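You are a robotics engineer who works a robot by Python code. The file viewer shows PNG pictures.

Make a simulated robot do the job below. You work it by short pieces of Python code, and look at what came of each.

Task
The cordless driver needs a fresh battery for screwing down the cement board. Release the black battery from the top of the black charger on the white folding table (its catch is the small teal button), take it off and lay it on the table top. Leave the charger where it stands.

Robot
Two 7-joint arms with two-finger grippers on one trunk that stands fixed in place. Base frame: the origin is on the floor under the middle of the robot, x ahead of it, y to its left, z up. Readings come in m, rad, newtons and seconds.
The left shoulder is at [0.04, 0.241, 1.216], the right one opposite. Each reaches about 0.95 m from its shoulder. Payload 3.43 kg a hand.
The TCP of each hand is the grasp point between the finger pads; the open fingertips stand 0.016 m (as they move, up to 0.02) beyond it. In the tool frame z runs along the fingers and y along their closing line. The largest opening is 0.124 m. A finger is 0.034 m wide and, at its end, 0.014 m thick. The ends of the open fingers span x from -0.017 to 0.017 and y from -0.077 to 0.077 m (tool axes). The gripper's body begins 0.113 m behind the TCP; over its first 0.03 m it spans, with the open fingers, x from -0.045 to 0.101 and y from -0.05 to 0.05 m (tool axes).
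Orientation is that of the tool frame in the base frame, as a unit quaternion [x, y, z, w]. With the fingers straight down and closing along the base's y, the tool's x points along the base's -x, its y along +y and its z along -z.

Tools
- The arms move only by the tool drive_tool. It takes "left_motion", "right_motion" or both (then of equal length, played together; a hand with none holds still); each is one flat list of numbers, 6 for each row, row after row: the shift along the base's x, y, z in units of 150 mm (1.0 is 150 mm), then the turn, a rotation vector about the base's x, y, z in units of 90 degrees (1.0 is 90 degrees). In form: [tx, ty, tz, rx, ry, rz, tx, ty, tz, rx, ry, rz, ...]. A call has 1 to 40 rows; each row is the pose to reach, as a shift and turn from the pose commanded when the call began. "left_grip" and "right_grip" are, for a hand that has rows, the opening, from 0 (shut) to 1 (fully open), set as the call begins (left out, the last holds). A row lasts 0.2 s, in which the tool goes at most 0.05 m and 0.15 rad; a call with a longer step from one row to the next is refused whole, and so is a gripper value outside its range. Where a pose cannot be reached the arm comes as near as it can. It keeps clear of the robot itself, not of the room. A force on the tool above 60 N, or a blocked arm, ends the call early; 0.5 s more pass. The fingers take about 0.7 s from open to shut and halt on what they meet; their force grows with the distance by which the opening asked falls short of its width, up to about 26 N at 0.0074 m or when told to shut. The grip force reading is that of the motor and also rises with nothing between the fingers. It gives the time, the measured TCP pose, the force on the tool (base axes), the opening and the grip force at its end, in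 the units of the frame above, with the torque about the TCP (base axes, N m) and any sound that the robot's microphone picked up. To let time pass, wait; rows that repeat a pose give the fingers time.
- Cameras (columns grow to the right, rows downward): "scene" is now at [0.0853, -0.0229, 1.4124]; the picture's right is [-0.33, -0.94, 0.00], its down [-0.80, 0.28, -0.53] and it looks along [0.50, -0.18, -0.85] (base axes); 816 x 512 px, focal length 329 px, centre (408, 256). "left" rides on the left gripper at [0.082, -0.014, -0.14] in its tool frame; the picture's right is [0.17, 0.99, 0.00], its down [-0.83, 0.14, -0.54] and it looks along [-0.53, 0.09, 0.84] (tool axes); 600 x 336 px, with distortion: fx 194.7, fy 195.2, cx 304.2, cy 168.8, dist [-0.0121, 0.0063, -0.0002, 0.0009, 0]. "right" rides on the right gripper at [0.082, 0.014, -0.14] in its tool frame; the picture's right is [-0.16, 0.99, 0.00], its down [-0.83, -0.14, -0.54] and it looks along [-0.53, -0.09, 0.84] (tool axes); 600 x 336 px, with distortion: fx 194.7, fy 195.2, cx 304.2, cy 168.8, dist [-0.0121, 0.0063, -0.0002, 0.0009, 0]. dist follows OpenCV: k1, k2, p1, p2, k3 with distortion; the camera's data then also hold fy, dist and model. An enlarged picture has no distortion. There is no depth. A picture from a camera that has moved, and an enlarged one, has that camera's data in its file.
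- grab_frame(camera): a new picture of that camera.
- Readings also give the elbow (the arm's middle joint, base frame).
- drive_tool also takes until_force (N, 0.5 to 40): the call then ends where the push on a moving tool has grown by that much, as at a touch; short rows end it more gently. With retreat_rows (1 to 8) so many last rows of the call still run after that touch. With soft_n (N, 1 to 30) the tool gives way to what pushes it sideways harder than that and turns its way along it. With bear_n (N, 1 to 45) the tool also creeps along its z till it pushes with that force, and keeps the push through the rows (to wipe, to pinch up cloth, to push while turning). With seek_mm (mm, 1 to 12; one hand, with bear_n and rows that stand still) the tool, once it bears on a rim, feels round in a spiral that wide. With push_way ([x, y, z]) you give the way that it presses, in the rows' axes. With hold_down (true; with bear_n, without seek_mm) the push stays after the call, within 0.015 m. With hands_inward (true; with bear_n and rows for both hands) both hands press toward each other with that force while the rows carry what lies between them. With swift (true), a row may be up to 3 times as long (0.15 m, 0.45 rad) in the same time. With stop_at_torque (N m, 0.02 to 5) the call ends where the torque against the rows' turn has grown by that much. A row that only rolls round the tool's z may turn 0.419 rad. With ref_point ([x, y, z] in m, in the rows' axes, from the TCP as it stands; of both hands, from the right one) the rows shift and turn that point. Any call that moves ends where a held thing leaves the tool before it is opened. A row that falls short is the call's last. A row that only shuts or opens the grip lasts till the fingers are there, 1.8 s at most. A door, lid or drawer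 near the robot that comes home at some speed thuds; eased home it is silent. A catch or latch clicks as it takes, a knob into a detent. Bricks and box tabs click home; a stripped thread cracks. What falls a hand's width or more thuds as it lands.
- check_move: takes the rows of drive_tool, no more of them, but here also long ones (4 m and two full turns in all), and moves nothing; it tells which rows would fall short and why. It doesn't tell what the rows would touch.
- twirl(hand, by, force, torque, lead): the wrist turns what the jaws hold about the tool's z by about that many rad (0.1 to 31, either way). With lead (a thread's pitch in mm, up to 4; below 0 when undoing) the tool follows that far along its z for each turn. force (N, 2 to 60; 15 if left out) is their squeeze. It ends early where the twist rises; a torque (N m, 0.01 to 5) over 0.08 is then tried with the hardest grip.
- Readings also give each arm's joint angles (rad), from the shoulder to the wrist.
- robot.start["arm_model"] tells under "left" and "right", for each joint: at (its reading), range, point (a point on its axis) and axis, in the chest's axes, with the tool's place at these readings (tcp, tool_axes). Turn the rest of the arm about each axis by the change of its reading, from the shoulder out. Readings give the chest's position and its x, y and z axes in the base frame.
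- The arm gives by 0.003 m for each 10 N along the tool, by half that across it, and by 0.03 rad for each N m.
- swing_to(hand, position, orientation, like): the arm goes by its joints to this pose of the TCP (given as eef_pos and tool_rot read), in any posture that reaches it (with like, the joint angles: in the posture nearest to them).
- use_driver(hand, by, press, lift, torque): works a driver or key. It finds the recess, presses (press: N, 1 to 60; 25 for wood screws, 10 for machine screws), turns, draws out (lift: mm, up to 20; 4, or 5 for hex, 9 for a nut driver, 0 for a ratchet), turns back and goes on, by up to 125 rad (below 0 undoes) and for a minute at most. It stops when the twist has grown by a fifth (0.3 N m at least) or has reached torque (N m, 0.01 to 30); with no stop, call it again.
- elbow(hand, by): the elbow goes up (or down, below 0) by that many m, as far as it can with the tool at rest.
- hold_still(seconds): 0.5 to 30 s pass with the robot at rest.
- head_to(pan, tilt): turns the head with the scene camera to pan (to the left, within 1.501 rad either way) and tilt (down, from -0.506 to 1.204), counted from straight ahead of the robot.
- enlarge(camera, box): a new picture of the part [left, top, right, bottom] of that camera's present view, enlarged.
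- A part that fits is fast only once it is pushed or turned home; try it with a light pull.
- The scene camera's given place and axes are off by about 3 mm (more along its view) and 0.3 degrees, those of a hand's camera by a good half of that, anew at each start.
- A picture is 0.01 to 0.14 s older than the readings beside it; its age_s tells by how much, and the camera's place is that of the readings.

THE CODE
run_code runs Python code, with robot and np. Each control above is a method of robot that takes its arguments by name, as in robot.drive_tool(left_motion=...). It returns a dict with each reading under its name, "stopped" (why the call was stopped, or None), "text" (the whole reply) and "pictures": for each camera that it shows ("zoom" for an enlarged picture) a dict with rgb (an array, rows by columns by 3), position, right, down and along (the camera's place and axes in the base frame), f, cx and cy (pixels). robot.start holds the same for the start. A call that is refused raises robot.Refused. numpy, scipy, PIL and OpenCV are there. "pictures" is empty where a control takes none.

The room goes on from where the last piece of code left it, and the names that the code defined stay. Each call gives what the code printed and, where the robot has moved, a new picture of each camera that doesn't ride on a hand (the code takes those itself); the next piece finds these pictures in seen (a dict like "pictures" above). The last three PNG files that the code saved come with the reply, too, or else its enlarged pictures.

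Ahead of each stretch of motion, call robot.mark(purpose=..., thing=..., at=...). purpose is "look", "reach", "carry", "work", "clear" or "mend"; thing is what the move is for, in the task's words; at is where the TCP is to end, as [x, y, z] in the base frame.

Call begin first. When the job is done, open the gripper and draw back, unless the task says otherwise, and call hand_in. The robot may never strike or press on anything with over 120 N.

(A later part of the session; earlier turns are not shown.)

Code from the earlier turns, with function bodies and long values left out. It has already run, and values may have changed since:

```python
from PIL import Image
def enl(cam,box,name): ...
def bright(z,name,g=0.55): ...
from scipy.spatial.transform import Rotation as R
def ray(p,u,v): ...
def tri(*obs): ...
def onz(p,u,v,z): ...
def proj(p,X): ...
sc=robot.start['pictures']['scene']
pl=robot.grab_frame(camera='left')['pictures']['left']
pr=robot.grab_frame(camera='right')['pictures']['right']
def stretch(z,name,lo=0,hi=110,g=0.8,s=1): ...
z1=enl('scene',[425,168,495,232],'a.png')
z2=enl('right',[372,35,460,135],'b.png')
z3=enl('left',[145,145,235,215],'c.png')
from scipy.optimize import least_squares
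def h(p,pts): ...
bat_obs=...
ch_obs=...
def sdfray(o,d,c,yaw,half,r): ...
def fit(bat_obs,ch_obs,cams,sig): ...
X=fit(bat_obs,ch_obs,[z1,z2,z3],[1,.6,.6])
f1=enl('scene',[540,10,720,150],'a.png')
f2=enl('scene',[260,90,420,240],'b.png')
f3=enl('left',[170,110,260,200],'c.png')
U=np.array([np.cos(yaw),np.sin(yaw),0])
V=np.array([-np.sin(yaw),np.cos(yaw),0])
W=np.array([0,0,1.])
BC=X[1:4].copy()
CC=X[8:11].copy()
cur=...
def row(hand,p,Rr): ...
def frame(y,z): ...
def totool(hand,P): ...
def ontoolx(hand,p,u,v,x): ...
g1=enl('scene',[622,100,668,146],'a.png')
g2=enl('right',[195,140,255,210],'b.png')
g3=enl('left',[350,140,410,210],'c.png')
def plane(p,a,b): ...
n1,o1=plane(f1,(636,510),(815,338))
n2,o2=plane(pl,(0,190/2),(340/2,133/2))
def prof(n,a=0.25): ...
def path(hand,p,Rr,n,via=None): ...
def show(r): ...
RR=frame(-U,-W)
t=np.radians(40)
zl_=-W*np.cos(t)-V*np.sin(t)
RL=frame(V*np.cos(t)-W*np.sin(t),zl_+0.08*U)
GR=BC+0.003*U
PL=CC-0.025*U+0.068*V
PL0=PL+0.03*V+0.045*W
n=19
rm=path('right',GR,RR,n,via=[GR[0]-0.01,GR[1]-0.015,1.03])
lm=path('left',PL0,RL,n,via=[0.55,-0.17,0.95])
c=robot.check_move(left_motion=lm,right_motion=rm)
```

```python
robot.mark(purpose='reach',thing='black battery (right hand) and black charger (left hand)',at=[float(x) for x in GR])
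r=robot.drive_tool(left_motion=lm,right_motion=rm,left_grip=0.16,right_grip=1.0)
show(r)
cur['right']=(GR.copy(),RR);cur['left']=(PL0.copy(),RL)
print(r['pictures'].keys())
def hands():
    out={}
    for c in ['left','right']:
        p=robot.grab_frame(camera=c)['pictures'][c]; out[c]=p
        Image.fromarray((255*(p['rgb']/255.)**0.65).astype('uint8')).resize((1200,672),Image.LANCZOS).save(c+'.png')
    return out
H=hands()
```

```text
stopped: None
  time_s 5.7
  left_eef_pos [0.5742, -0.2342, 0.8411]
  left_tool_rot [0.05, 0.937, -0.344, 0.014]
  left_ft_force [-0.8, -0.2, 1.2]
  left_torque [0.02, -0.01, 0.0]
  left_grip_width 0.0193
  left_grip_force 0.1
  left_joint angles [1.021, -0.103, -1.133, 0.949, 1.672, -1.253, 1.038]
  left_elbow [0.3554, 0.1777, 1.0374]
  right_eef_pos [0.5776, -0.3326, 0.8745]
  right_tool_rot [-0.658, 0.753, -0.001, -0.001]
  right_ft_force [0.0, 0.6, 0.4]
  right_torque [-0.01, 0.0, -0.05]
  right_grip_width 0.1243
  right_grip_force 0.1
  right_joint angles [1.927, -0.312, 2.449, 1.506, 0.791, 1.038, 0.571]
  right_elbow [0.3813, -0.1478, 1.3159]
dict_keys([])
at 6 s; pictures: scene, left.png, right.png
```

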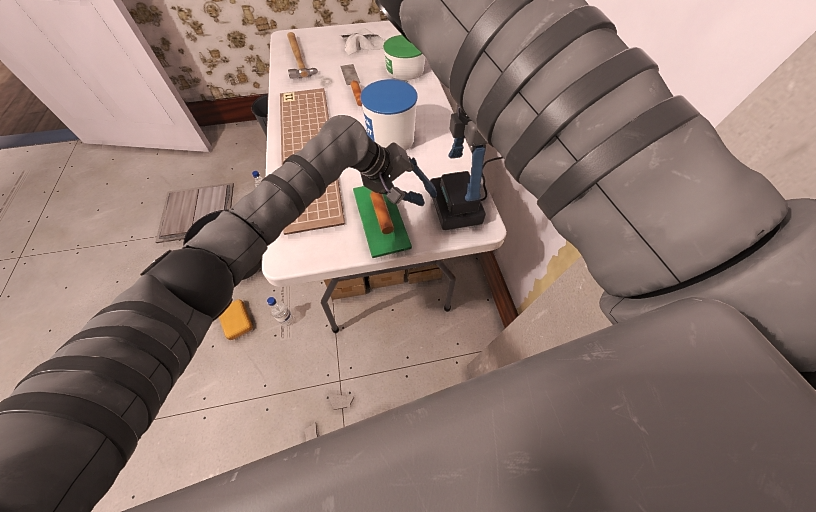

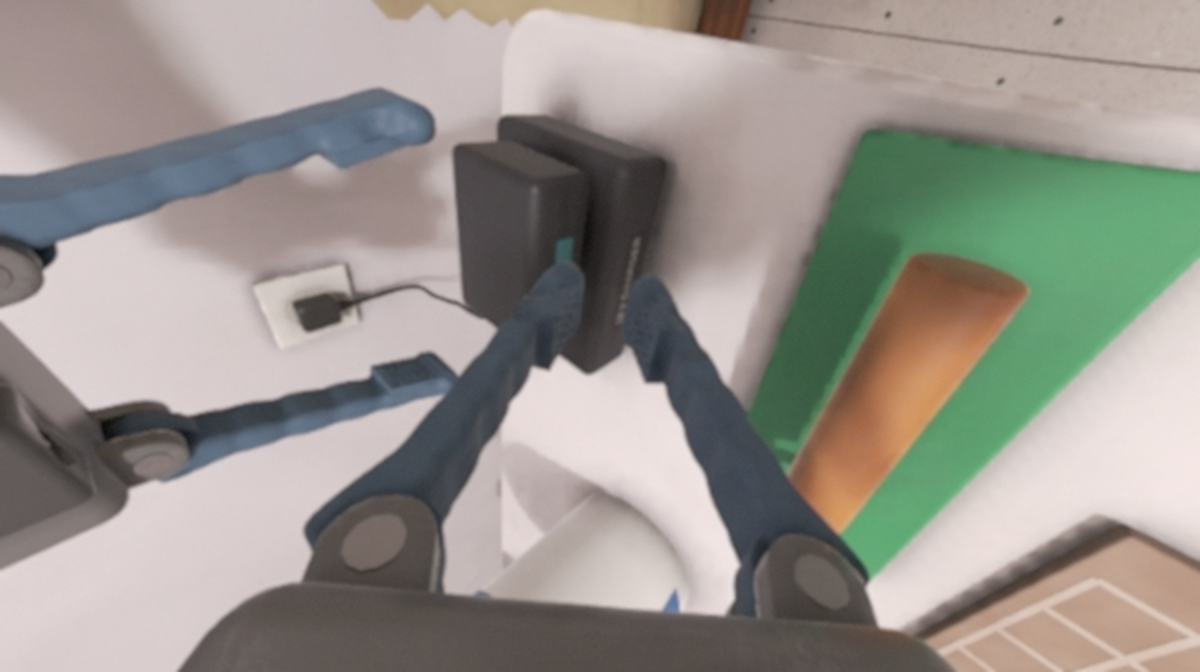

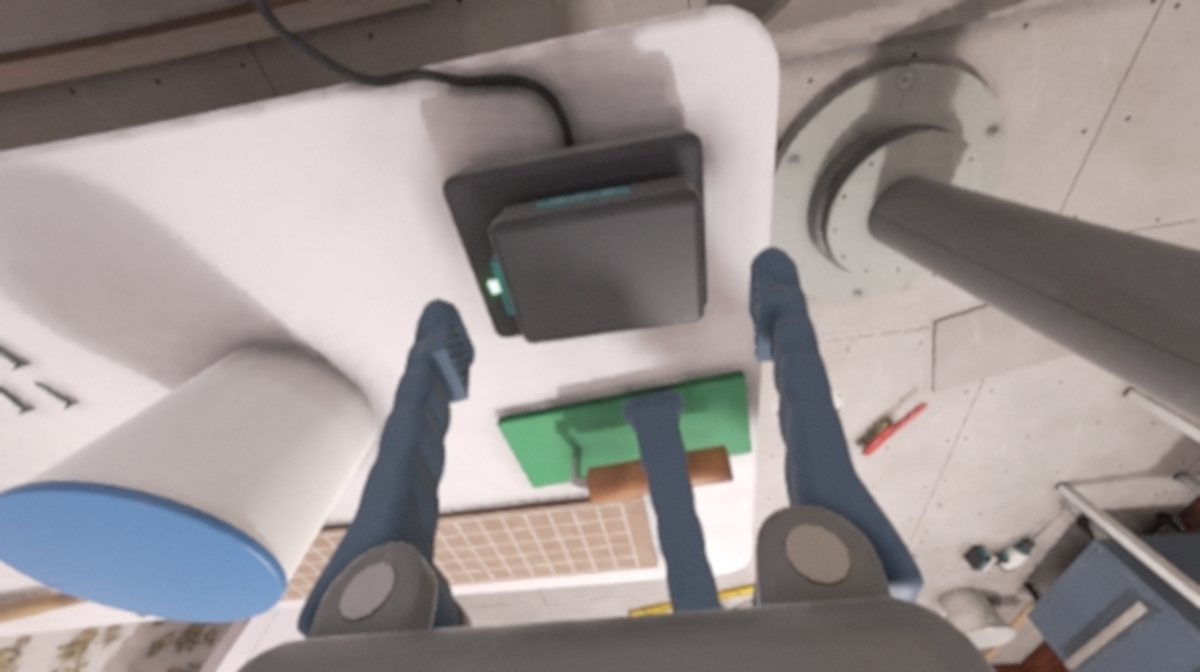

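```python
y1=enl('scene',[410,150,500,235],'a.png'); stretch(y1,'a.png',hi=130,s=2)
y2=enl('right',[215,58,360,178],'b.png'); stretch(y2,'b.png',hi=130,s=2)
y3=enl('left',[220,50,345,195],'c.png'); stretch(y3,'c.png',hi=130,s=2)
```

```text
{'position': array([ 0.0853, -0.0229,  1.4124]), 'right': array([-0.3305, -0.9438,  0.    ]), 'down': array([-0.7977,  0.2793, -0.5345]), 'along': array([ 0.5045, -0.1766, -0.8452]), 'f': 1983.1, 'cx': 124.9, 'cy': 638.5, 'age_s': 0.024} (512, 816, 3)
{'position': array([ 0.5521, -0.4118,  1.0139]), 'right': array([-0.9549,  0.297 , -0.0005]), 'down': array([0.25  , 0.8046, 0.5386]), 'along': array([ 0.1604,  0.5143, -0.8425]), 'f': 537.2, 'cx': 346.6, 'cy': 306.4, 'age_s': 0.019} (332, 600, 3)
{'position': array([ 0.4923, -0.1471,  0.9513]), 'right': array([-0.0652,  0.7602, -0.6465]), 'down': array([0.8442, 0.3874, 0.3704]), 'along': array([ 0.5321, -0.5216, -0.6669]), 'f': 444.5, 'cx': 350.0, 'cy': 271.9, 'age_s': 0.031} (332, 600, 3)
at 6 s; pictures: a.png, b.png, c.png
```

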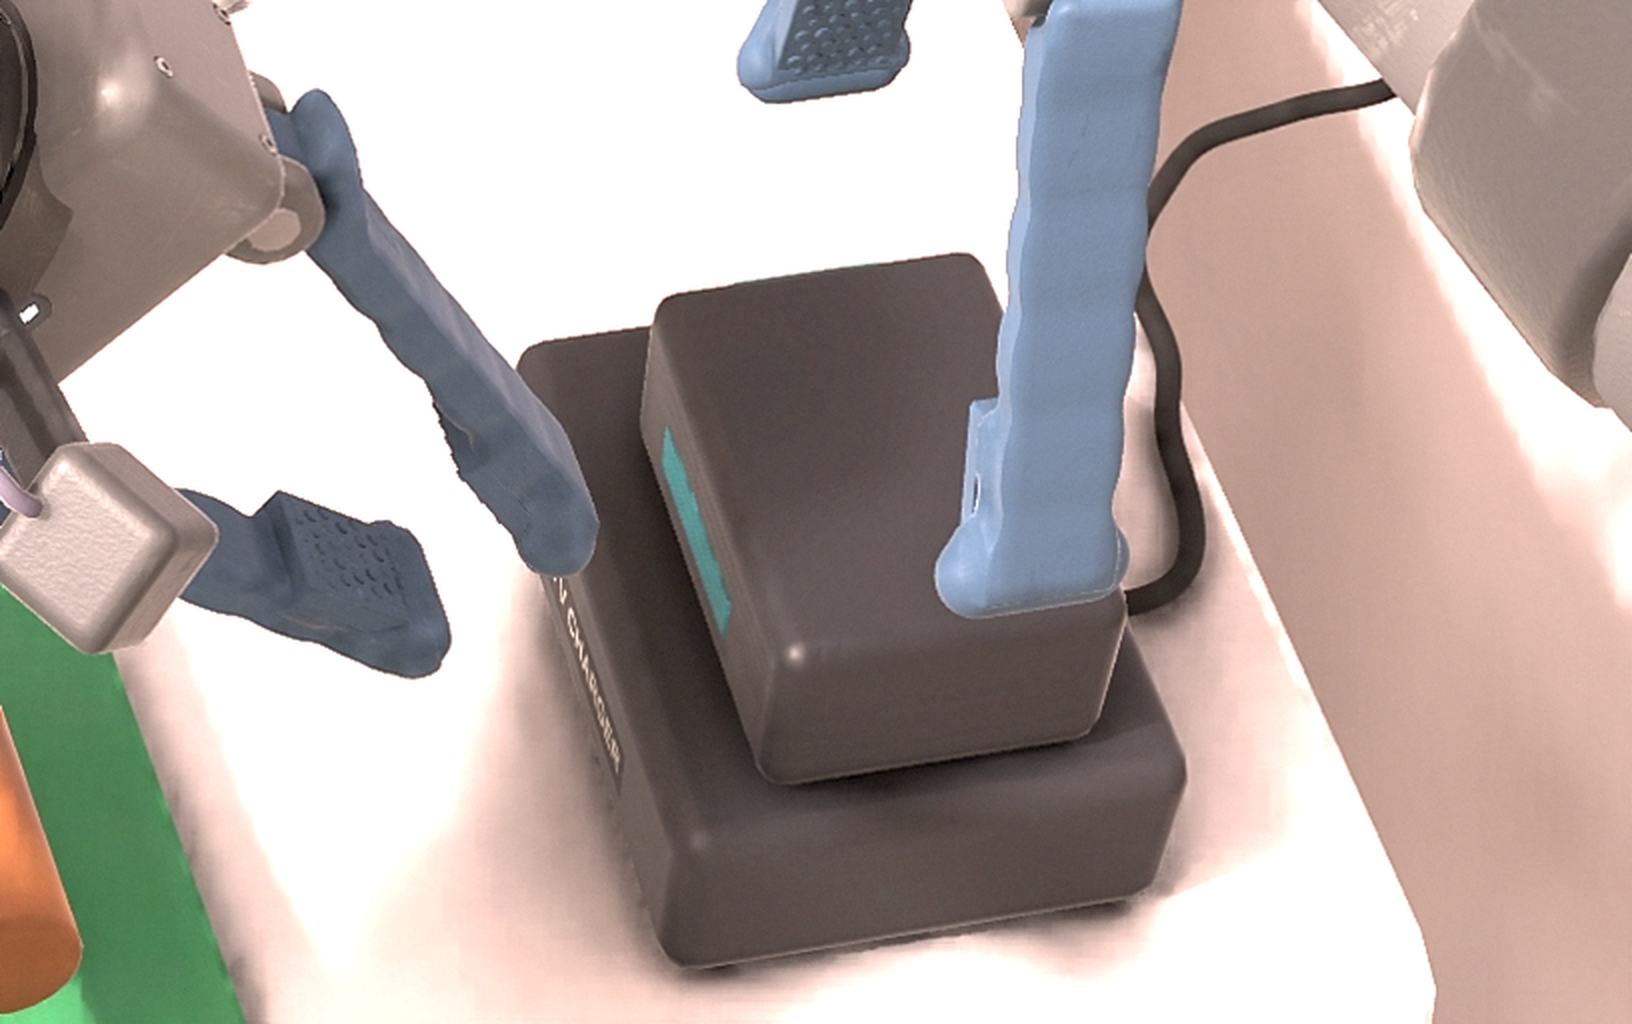

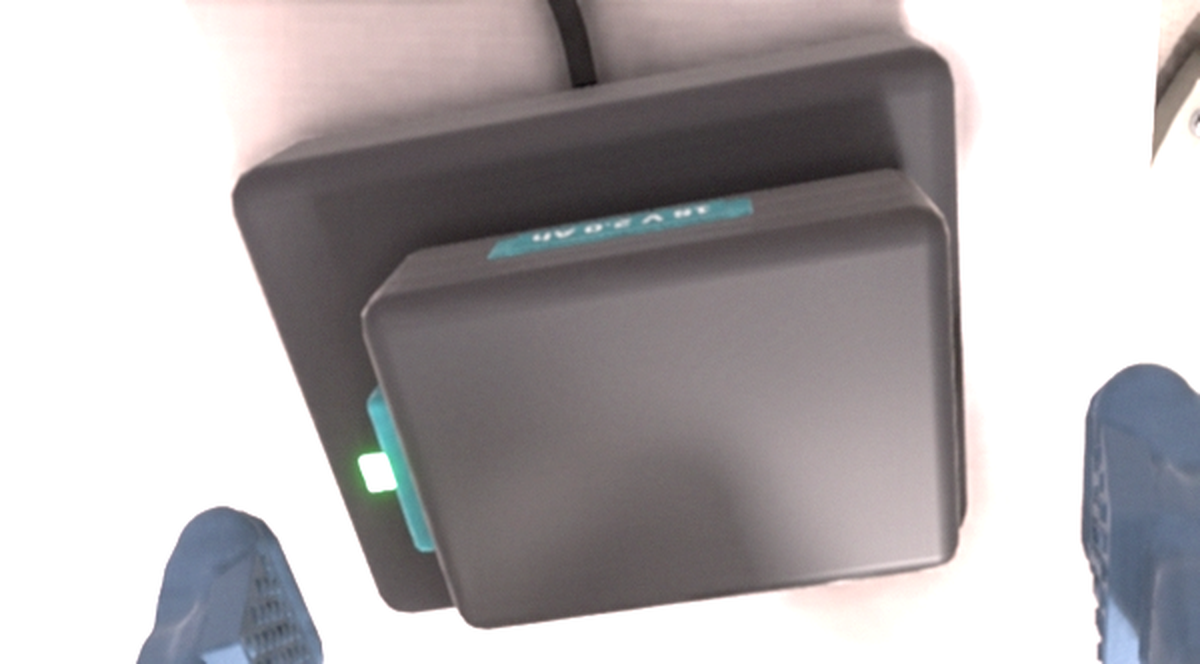

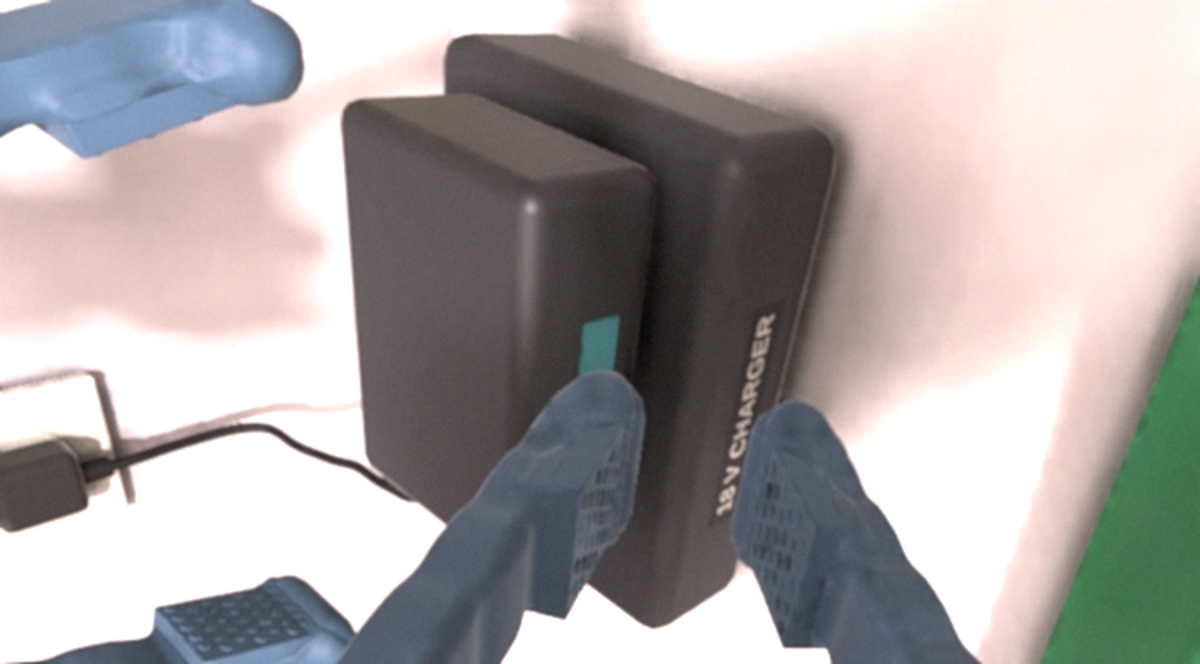

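```python
bat2=bat_obs+h(y1,[(680,294),(720,288),(900,261),(958,252),(982,268),(1000,308),(652,325),(641,410),(760,765),(790,784),(1080,738),(1100,712),(1125,620)])\
 +h(y2,[(420,252),(650,207),(885,168),(925,195),(945,230),(952,400),(957,540),(945,563),(750,591),(500,627),(470,624),(450,585),(380,380),(363,315),(385,280)])\
 +h(y3,[(360,99),(440,94),(480,95),(560,130),(640,165),(652,190),(635,360),(343,120),(352,280),(366,455),(420,503)])
ch2=ch_obs+h(y2,[(233,200),(245,175),(300,142),(600,83),(900,35),(940,54),(953,90),(960,300),(965,510),(280,330),(378,592),(400,611),(440,608)])\
 +h(y3,[(444,70),(460,37),(550,34),(680,81),(815,130),(832,155),(790,370),(728,582),(690,608),(655,627),(600,594)])
camid={id(z1):0,id(y1):0,id(z2):1,id(y2):1,id(z3):2,id(y3):2}
def cray(p,u,v,cp,i):
    o,d=ray(p,u,v); A=np.c_[p['right'],p['down'],p['along']]
    return o+A@cp[i,:3],R.from_rotvec(A@cp[i,3:]).apply(d)
def res(x):
    cp=x[15:].reshape(-1,6);out=[]
    for obs,k in((bat2,1),(ch2,8)):
        for p,u,v in obs:
            o,d=cray(p,u,v,cp,camid[id(p)])
            out.append(sdfray(o,d,x[k:k+3],x[0],x[k+3:k+6],x[k+6])/0.0005)
    for i,s in enumerate([1,.6,.6]):
        out+=list(cp[i,:3]/(0.002*s))+list(cp[i,3:]/(0.004*s))
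    return np.array(out)
s=least_squares(res,X,x_scale=0.001,loss='soft_l1',max_nfev=15); X2=s.x; x=X2
print('yaw',np.degrees(x[0]));print('bat c',x[1:4],'size',2*x[4:7],'r',x[7]);print('ch c',x[8:11],'size',2*x[11:14],'r',x[14]);print(x[15:].reshape(-1,6));print(np.abs(s.fun).max(),np.std(s.fun))
CP=x[15:].reshape(-1,6)
def corr(p,i):
    A=np.c_[p['right'],p['down'],p['along']]; q=dict(p); Q=R.from_rotvec(A@CP[i,3:])
    q['position']=p['position']+A@CP[i,:3]
    for k in('right','down','along'): q[k]=Q.apply(p[k])
    return q
yaw=x[0]; U=np.array([np.cos(yaw),np.sin(yaw),0]); V=np.array([-np.sin(yaw),np.cos(yaw),0]); BC=x[1:4].copy(); CC=x[8:11].copy()
def loc(P): return np.array([(P-BC)@U,(P-BC)@V,P[2]]).round(4)
Y1,Y2,Y3,Z1,Z2=corr(y1,0),corr(y2,1),corr(y3,2),corr(z1,0),corr(z2,1)
a=tri((Z1,628/2,89/2),(Z2,781/2,517/2),(Y2,417/2,549/2));print('btn left',loc(a[0]),a[1])
a=tri((Y1,878/2,264/2),(Z2,664/2,573/2),(Y2,368/2,403/2));print('btn right',loc(a[0]),a[1])
meas={k:(np.array(r[k+'_eef_pos']),R.from_quat(r[k+'_tool_rot'])) for k in('left','right')}
def tt(k,P): return meas[k][1].inv().apply(P-meas[k][0]).round(4)
a=tri((Y1,555/2,538/2),(Y3,602/2,412/2));print('L upper tip ball',loc(a[0]),tt('left',a[0]),a[1])
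a=tri((Y1,414/2,642/2),(Y3,795/2,438/2));print('L lower tip ball',loc(a[0]),tt('left',a[0]),a[1])
a=tri((Y1,977/2,578/2),(Y3,252/2,56/2));print('R near tip ball',loc(a[0]),tt('right',a[0]),a[1])
a=tri((Y1,1088/2,560/2),(Y2,1146/2,414/2));print('R near tip ball2',loc(a[0]),tt('right',a[0]),a[1])
a=tri((Y1,873/2,50/2),(Y2,222/2,548/2));print('R far tip ball2',loc(a[0]),tt('right',a[0]),a[1])
```

```text
yaw -7.82316959853392
bat c [ 0.579  -0.3316  0.8075] size [0.1046 0.0713 0.0405] r 0.005062510001750867
ch c [ 0.591  -0.3332  0.7638] size [0.1499 0.11   0.0451] r 0.008663920496347908
[[ 0.0002  0.0002  0.0002 -0.0003  0.0004 -0.002 ]
 [ 0.0015  0.0015  0.0002 -0.0025 -0.0011  0.0005]
 [ 0.0026  0.0036 -0.0005 -0.0009  0.0017  0.0011]]
3.7139776997649196 0.7499869045728011
btn left [0.0568 0.016  0.8215] [0.0009, 0.0006, 0.0004]
btn right [ 0.0572 -0.0157  0.8204] [0.0005, 0.0005, 0.0001]
L upper tip ball [-0.0261  0.076   0.8437] [ 0.0089 -0.0168  0.0101] [0.0, 0.0]
L lower tip ball [-0.0258  0.1029  0.8189] [0.0087 0.0197 0.0117] [0.0005, 0.0005]
R near tip ball [-0.071   0.0091  0.8677] [-0.0105  0.0697  0.0068] [0.0008, 0.0008]
R near tip ball2 [-0.0718 -0.0116  0.8678] [0.0102 0.0706 0.0067] [0.0002, 0.0002]
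R far tip ball2 [ 0.07   -0.012   0.8666] [ 0.0109 -0.0712  0.0079] [0.0002, 0.0002]
at 6 s; pictures: none, as the robot has not moved
```

```python
HL,HR,SC=corr(H['left'],2),corr(H['right'],1),corr(sc,0)
a=tri((HL,968/2,276/2),(HR,728/2,465/2),(SC,386.5,229.5));print('handle near',a,loc(a[0]))
a=tri((HR,588/2,486/2),(SC,378,194));print('handle far',a,loc(a[0]))
a=tri((HL,866/2,134/2),(HR,743/2,373/2),(SC,411,247));print('float near right',a,loc(a[0]))
a=tri((HR,500/2,422/2),(SC,389,181));print('float far right',a,loc(a[0]))
PL=meas['left'][0]-0.029*V-0.046*W+0.008*U
for q in [(0,0.06,-0.105),(0.04,0.05,-0.113),(0.04,0.075,-0.16),(0.1,0.01,-0.12)]:
    print(q,loc(PL-0.004*W+RL.apply(q)))
GR=BC+0.0025*U; GR[2]=0.822
print(PL,GR)
```

```text
handle near (array([ 0.5347, -0.1286,  0.7996]), [0.0011, 0.0003, 0.0008]) [-0.0715  0.1951  0.7996]
handle far (array([ 0.6519, -0.1405,  0.7998]), [0.003, 0.003]) [0.0462 0.1992 0.7998]
float near right (array([ 0.5025, -0.1775,  0.7487]), [0.0001, 0.0003, 0.0004]) [-0.0968  0.1422  0.7487]
float far right (array([ 0.725 , -0.1918,  0.7547]), [0.0005, 0.0005]) [0.1256 0.1583 0.7547]
(0, 0.06, -0.105) [-0.0184  0.1801  0.8327]
(0.04, 0.05, -0.113) [-0.0589  0.1755  0.8428]
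(0.04, 0.075, -0.16) [-0.0626  0.2247  0.8626]
(0.1, 0.01, -0.12) [-0.1193  0.1463  0.8702]
[ 0.5782 -0.264   0.7951] [ 0.5815 -0.3319  0.822 ]
at 6 s; pictures: none, as the robot has not moved
```

```python
PLc=PL+0.5*(cur['left'][0]-meas['left'][0])
robot.mark(purpose='reach',thing='black battery (right hand) and black charger (left hand)',at=[float(x) for x in GR])
n=8
r=robot.drive_tool(left_motion=path('left',PLc,RL,n,via=PLc+0.025*W+0.003*V),right_motion=path('right',GR,RR,n,via=GR+0.045*W))
show(r); cur['right']=(GR.copy(),RR);cur['left']=(PLc.copy(),RL)
def views(sb=[410,150,500,235],rb=[200,70,410,215],lb=[220,40,370,215]):
    a=robot.enlarge(camera='scene',box=sb)['pictures']['zoom']; stretch(a,'a.png',hi=150,s=2)
    b=robot.enlarge(camera='right',box=rb)['pictures']['zoom']; stretch(b,'b.png',hi=150,s=2)
    c=robot.enlarge(camera='left',box=lb)['pictures']['zoom']; stretch(c,'c.png',hi=150,s=2)
    return corr(a,0),corr(b,1),corr(c,2)
A1,A2,A3=views()
```

```text
stopped: None
  time_s 8.0
  left_eef_pos [0.5776, -0.2635, 0.7945]
  left_tool_rot [0.05, 0.937, -0.344, 0.014]
  left_ft_force [-0.8, -0.5, 0.7]
  left_torque [0.0, -0.03, 0.03]
  left_grip_width 0.0193
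  left_grip_force 0.1
  left_joint angles [1.005, -0.262, -1.103, 0.644, 1.655, -1.162, 0.826]
  left_elbow [0.3425, 0.1185, 1.0396]
  right_eef_pos [0.5788, -0.3325, 0.822]
  right_tool_rot [-0.658, 0.753, -0.001, 0.0]
  right_ft_force [0.2, 0.3, 0.0]
  right_torque [0.01, -0.01, -0.04]
  right_grip_width 0.1243
  right_grip_force 0.1
  right_joint angles [1.815, -0.29, 2.452, 1.436, 0.859, 0.981, 0.581]
  right_elbow [0.3892, -0.1561, 1.2822]
at 8 s; pictures: scene, a.png, b.png, c.png
```

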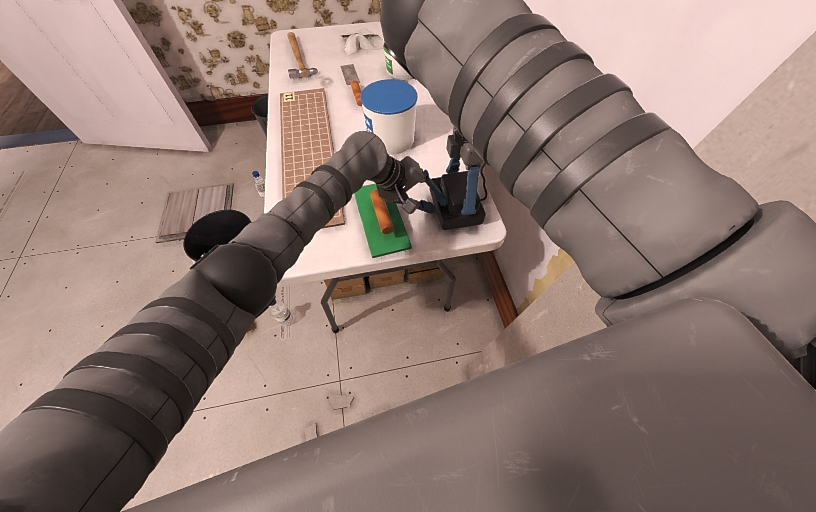

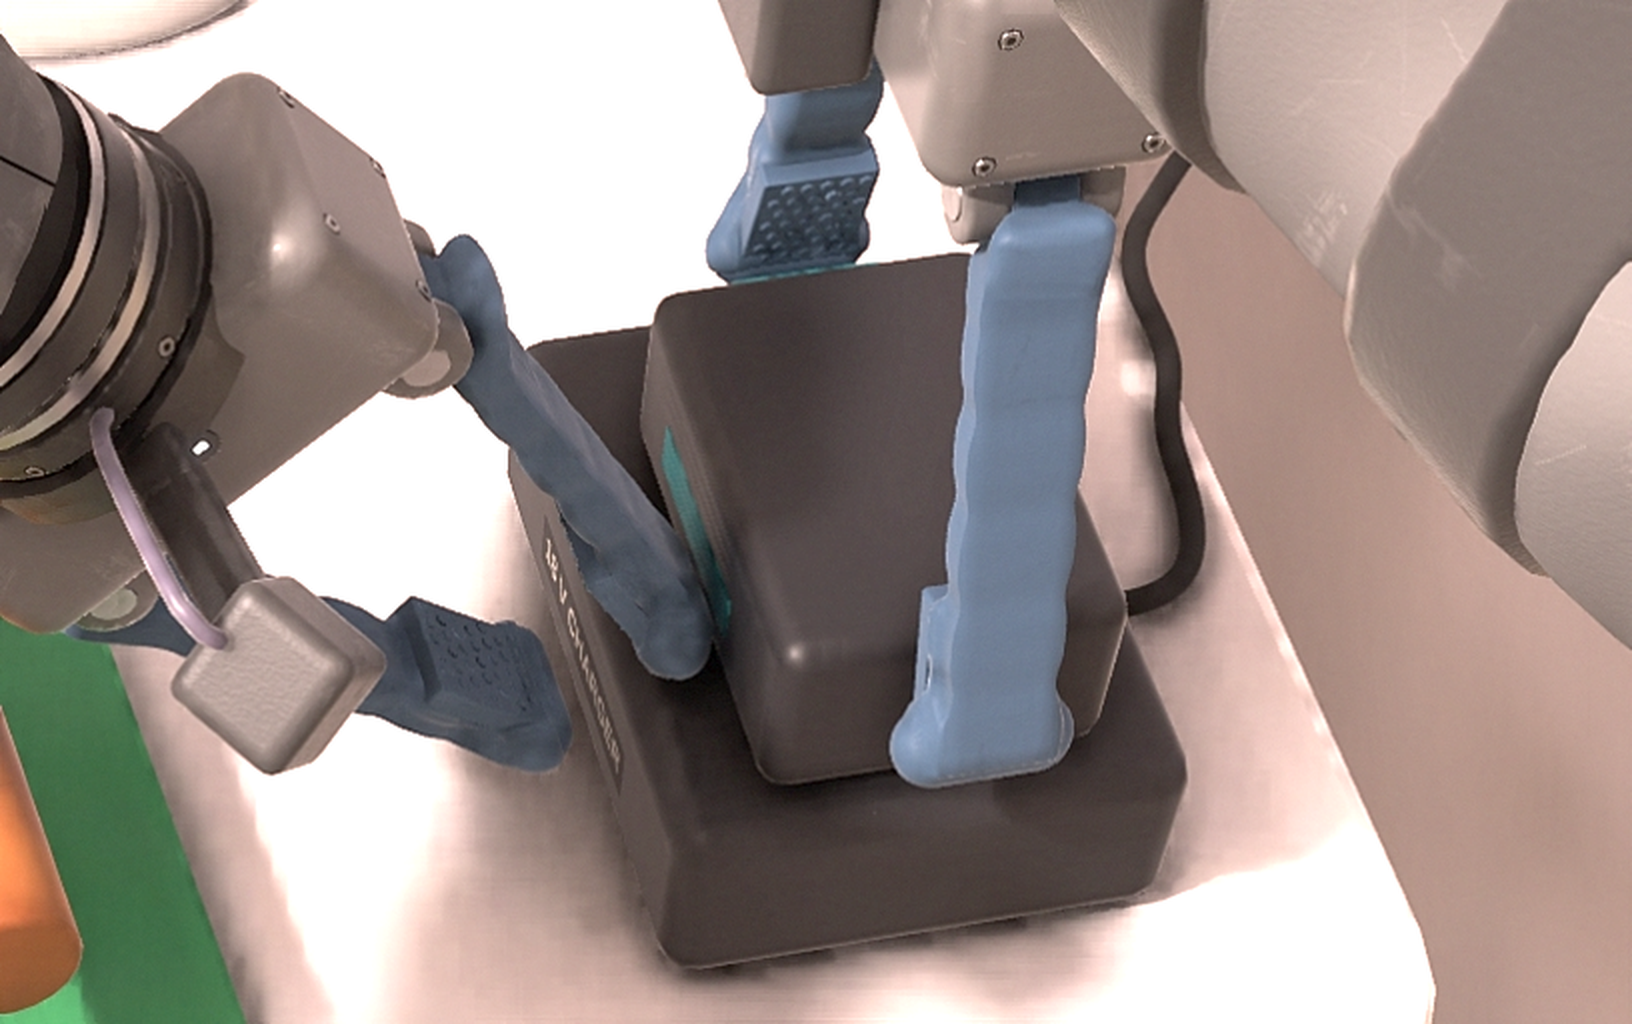

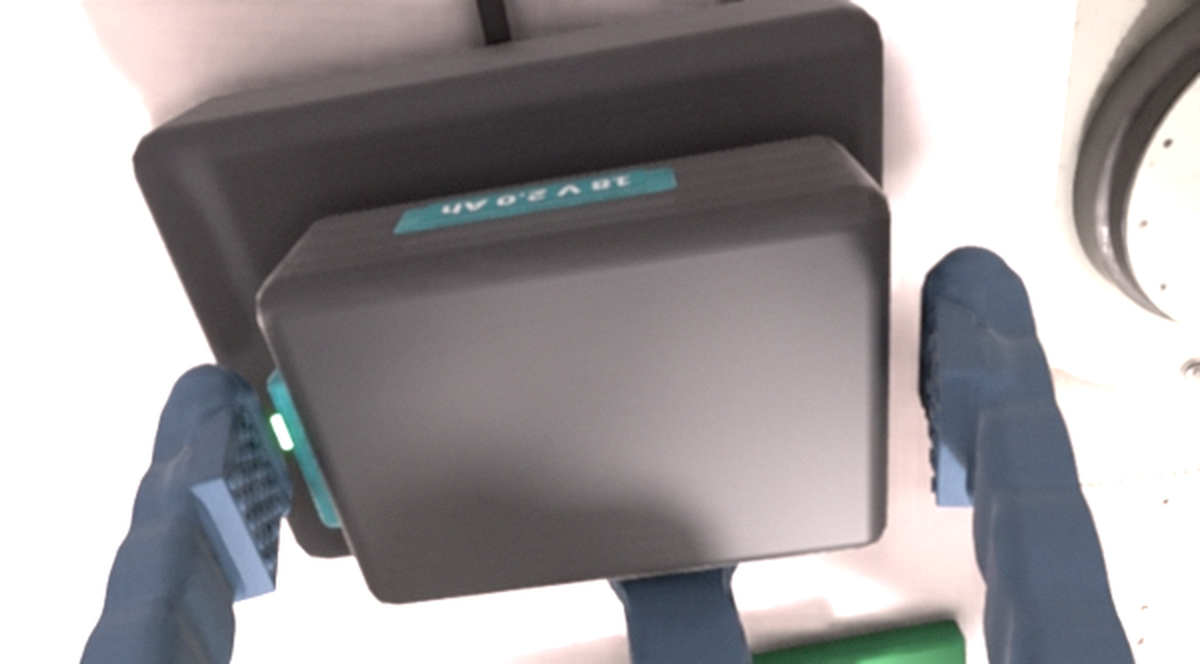

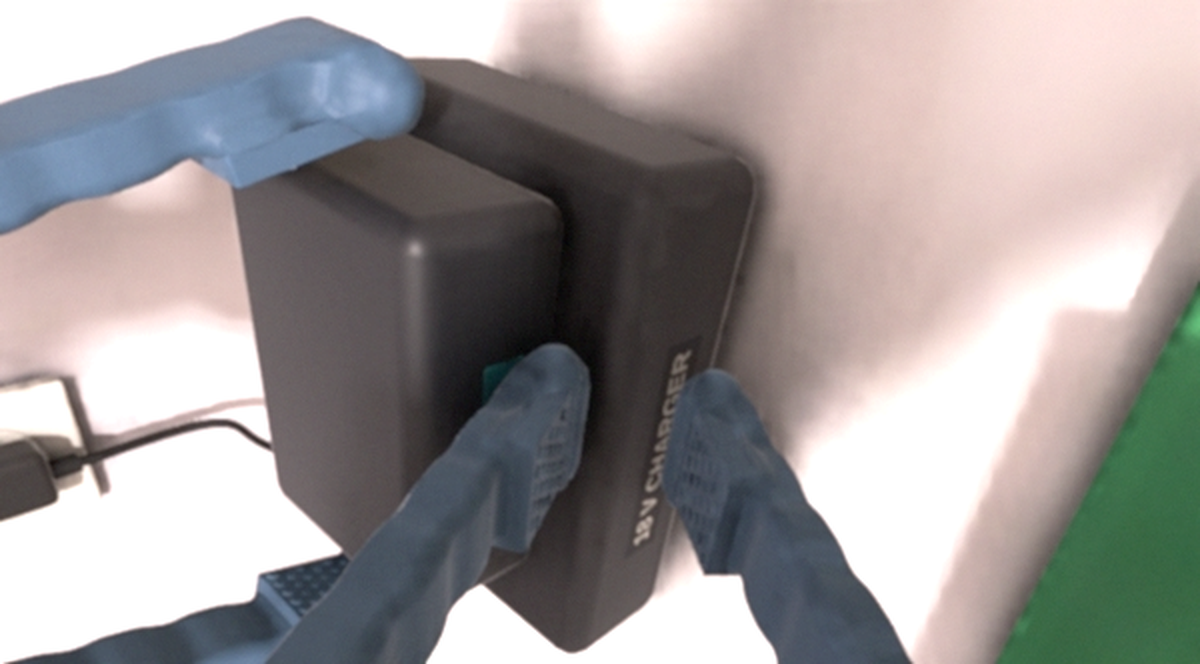

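```python
robot.mark(purpose='work',thing='black charger (hold it down)',at=[0.5776,-0.2635,0.791])
r=robot.drive_tool(left_motion=[0.0]*6*4,bear_n=16,push_way=[0,0,-1],hold_down=True)
print(r['text'])
A1,A2,A3=views()
```

```text
time_s: 9.2
left_eef_pos: [0.5769, -0.2627, 0.7903]
left_tool_rot: [0.051, 0.935, -0.351, 0.012]
left_ft_force: [-4.1, 5.3, 16.2]
left_mean force: [-2.26, 3.6, 10.29]
left_still pressing with: 16
left_torque: [-0.29, 0.18, -0.1]
left_grip_width: 0.0203
left_grip_force: 2.5
left_joint angles: [0.997, -0.276, -1.084, 0.6, 1.667, -1.152, 0.77]
left_elbow: [0.3379, 0.1153, 1.0409]
right_eef_pos: [0.5795, -0.3322, 0.8222]
right_tool_rot: [-0.658, 0.753, -0.001, -0.001]
right_ft_force: [-0.4, 0.9, 0.0]
right_mean force: [0.07, 0.18, -0.1]
right_torque: [0.01, -0.01, 0.01]
right_grip_width: 0.1243
right_grip_force: 0.1
right_joint angles: [1.817, -0.29, 2.452, 1.438, 0.859, 0.981, 0.581]
right_elbow: [0.394, -0.1529, 1.2797]
left joints allow a turn about the tool's z of: [3.665, -2.269]
chest position: [0.0001, 0.0012, 1.2153]
chest axes: [[1.0, 0.0001, 0.0006], [-0.0001, 1.0, -0.0005], [-0.0006, 0.0005, 1.0]]
head pan, tilt: [-0.337, 1.007]
at 9 s; pictures: scene, a.png, b.png, c.png
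```

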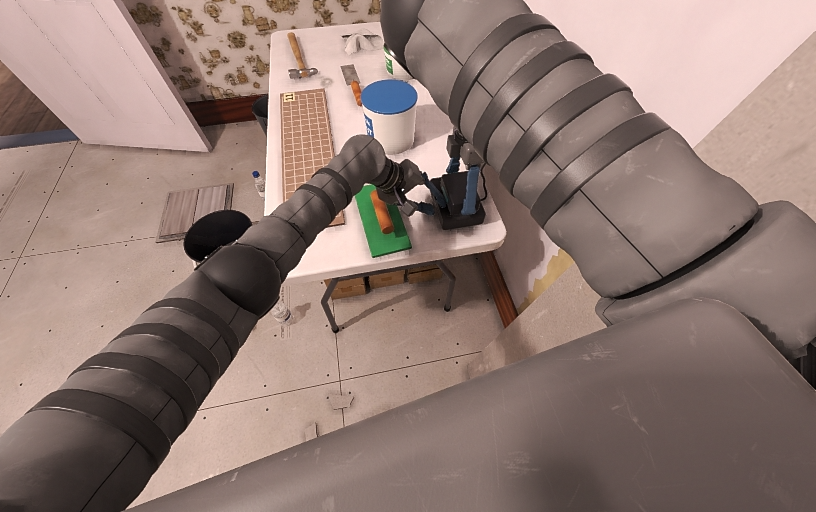

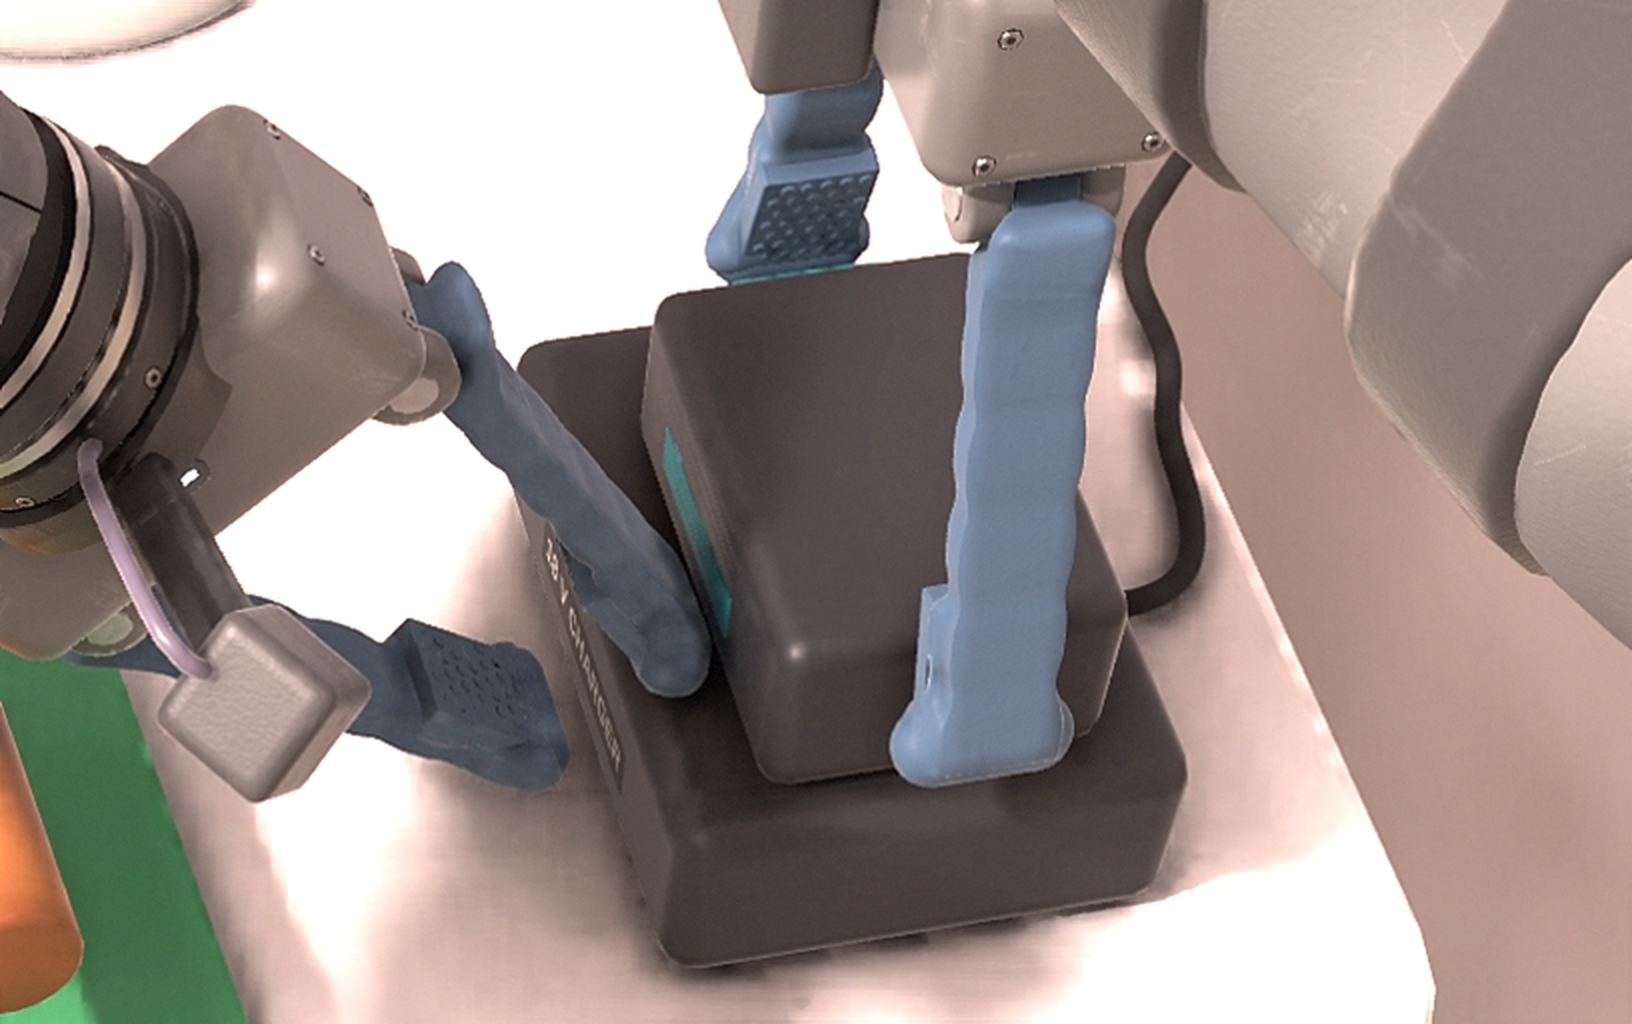

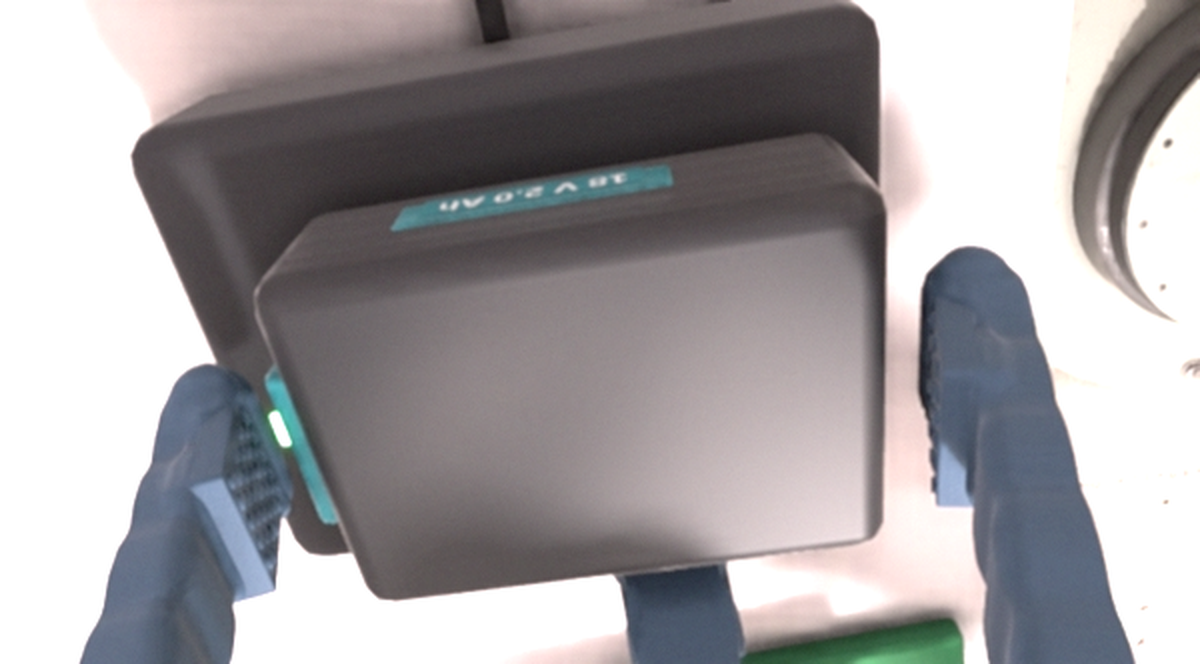

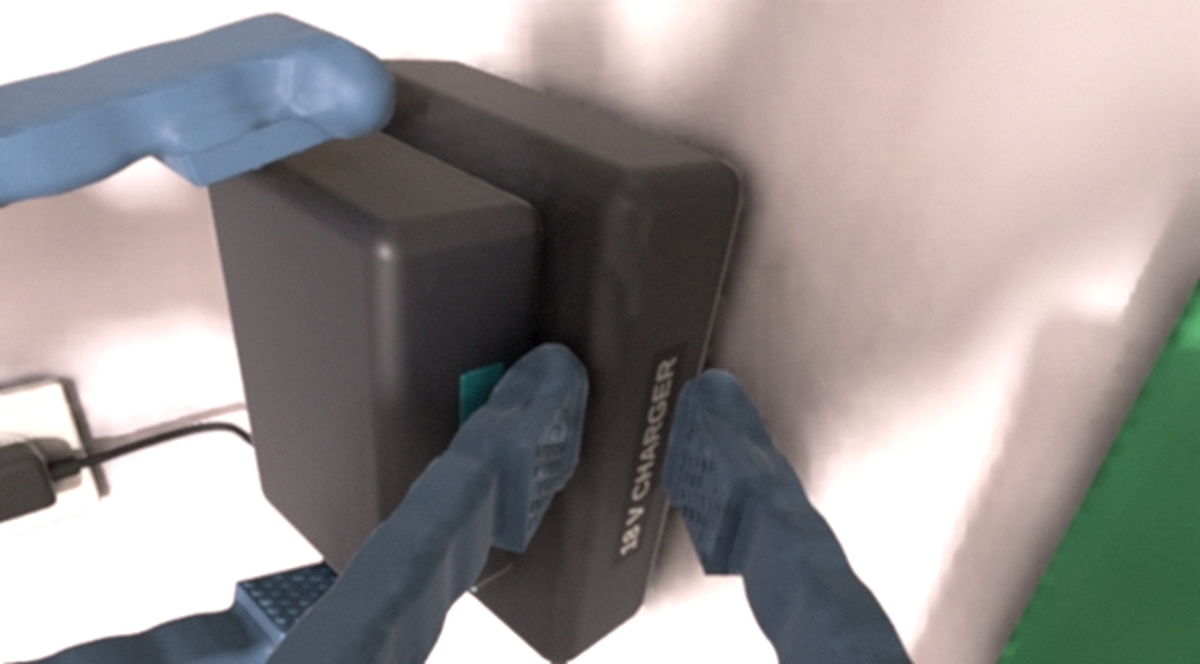

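```python
robot.mark(purpose='work',thing='small teal button of the black battery',at=[0.5795,-0.3322,0.822])
r=robot.drive_tool(right_motion=[0.0]*6,right_grip=0.0)
print(r['text'])
A1,A2,A3=views()
```

```text
time_s: 10.8
left_eef_pos: [0.579, -0.2627, 0.789]
left_tool_rot: [0.05, 0.935, -0.352, 0.014]
left_ft_force: [-1.7, 3.8, 15.1]
left_mean force: [-1.96, 4.05, 15.82]
left_still pressing with: 16
left_torque: [-0.31, 0.18, -0.03]
left_grip_width: 0.0207
left_grip_force: 2.4
left_joint angles: [0.997, -0.274, -1.086, 0.602, 1.662, -1.147, 0.773]
left_elbow: [0.3379, 0.1153, 1.0409]
right_eef_pos: [0.5792, -0.3326, 0.8221]
right_tool_rot: [-0.658, 0.753, -0.002, 0.001]
right_ft_force: [-2.1, 0.1, 1.4]
right_mean force: [-1.88, 0.2, 1.21]
right_torque: [-0.03, 0.07, 0.05]
right_grip_width: 0.1084
right_grip_force: 26.0
right_joint angles: [1.819, -0.29, 2.454, 1.442, 0.864, 0.976, 0.578]
right_elbow: [0.394, -0.1529, 1.2797]
right joints allow a turn about the tool's z of: [2.443, -3.665]
chest position: [0.0, 0.0012, 1.2153]
chest axes: [[1.0, 0.0, 0.0007], [0.0, 1.0, -0.0004], [-0.0007, 0.0004, 1.0]]
head pan, tilt: [-0.337, 1.007]
heard: click
at 11 s; pictures: scene, a.png, b.png, c.png
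```

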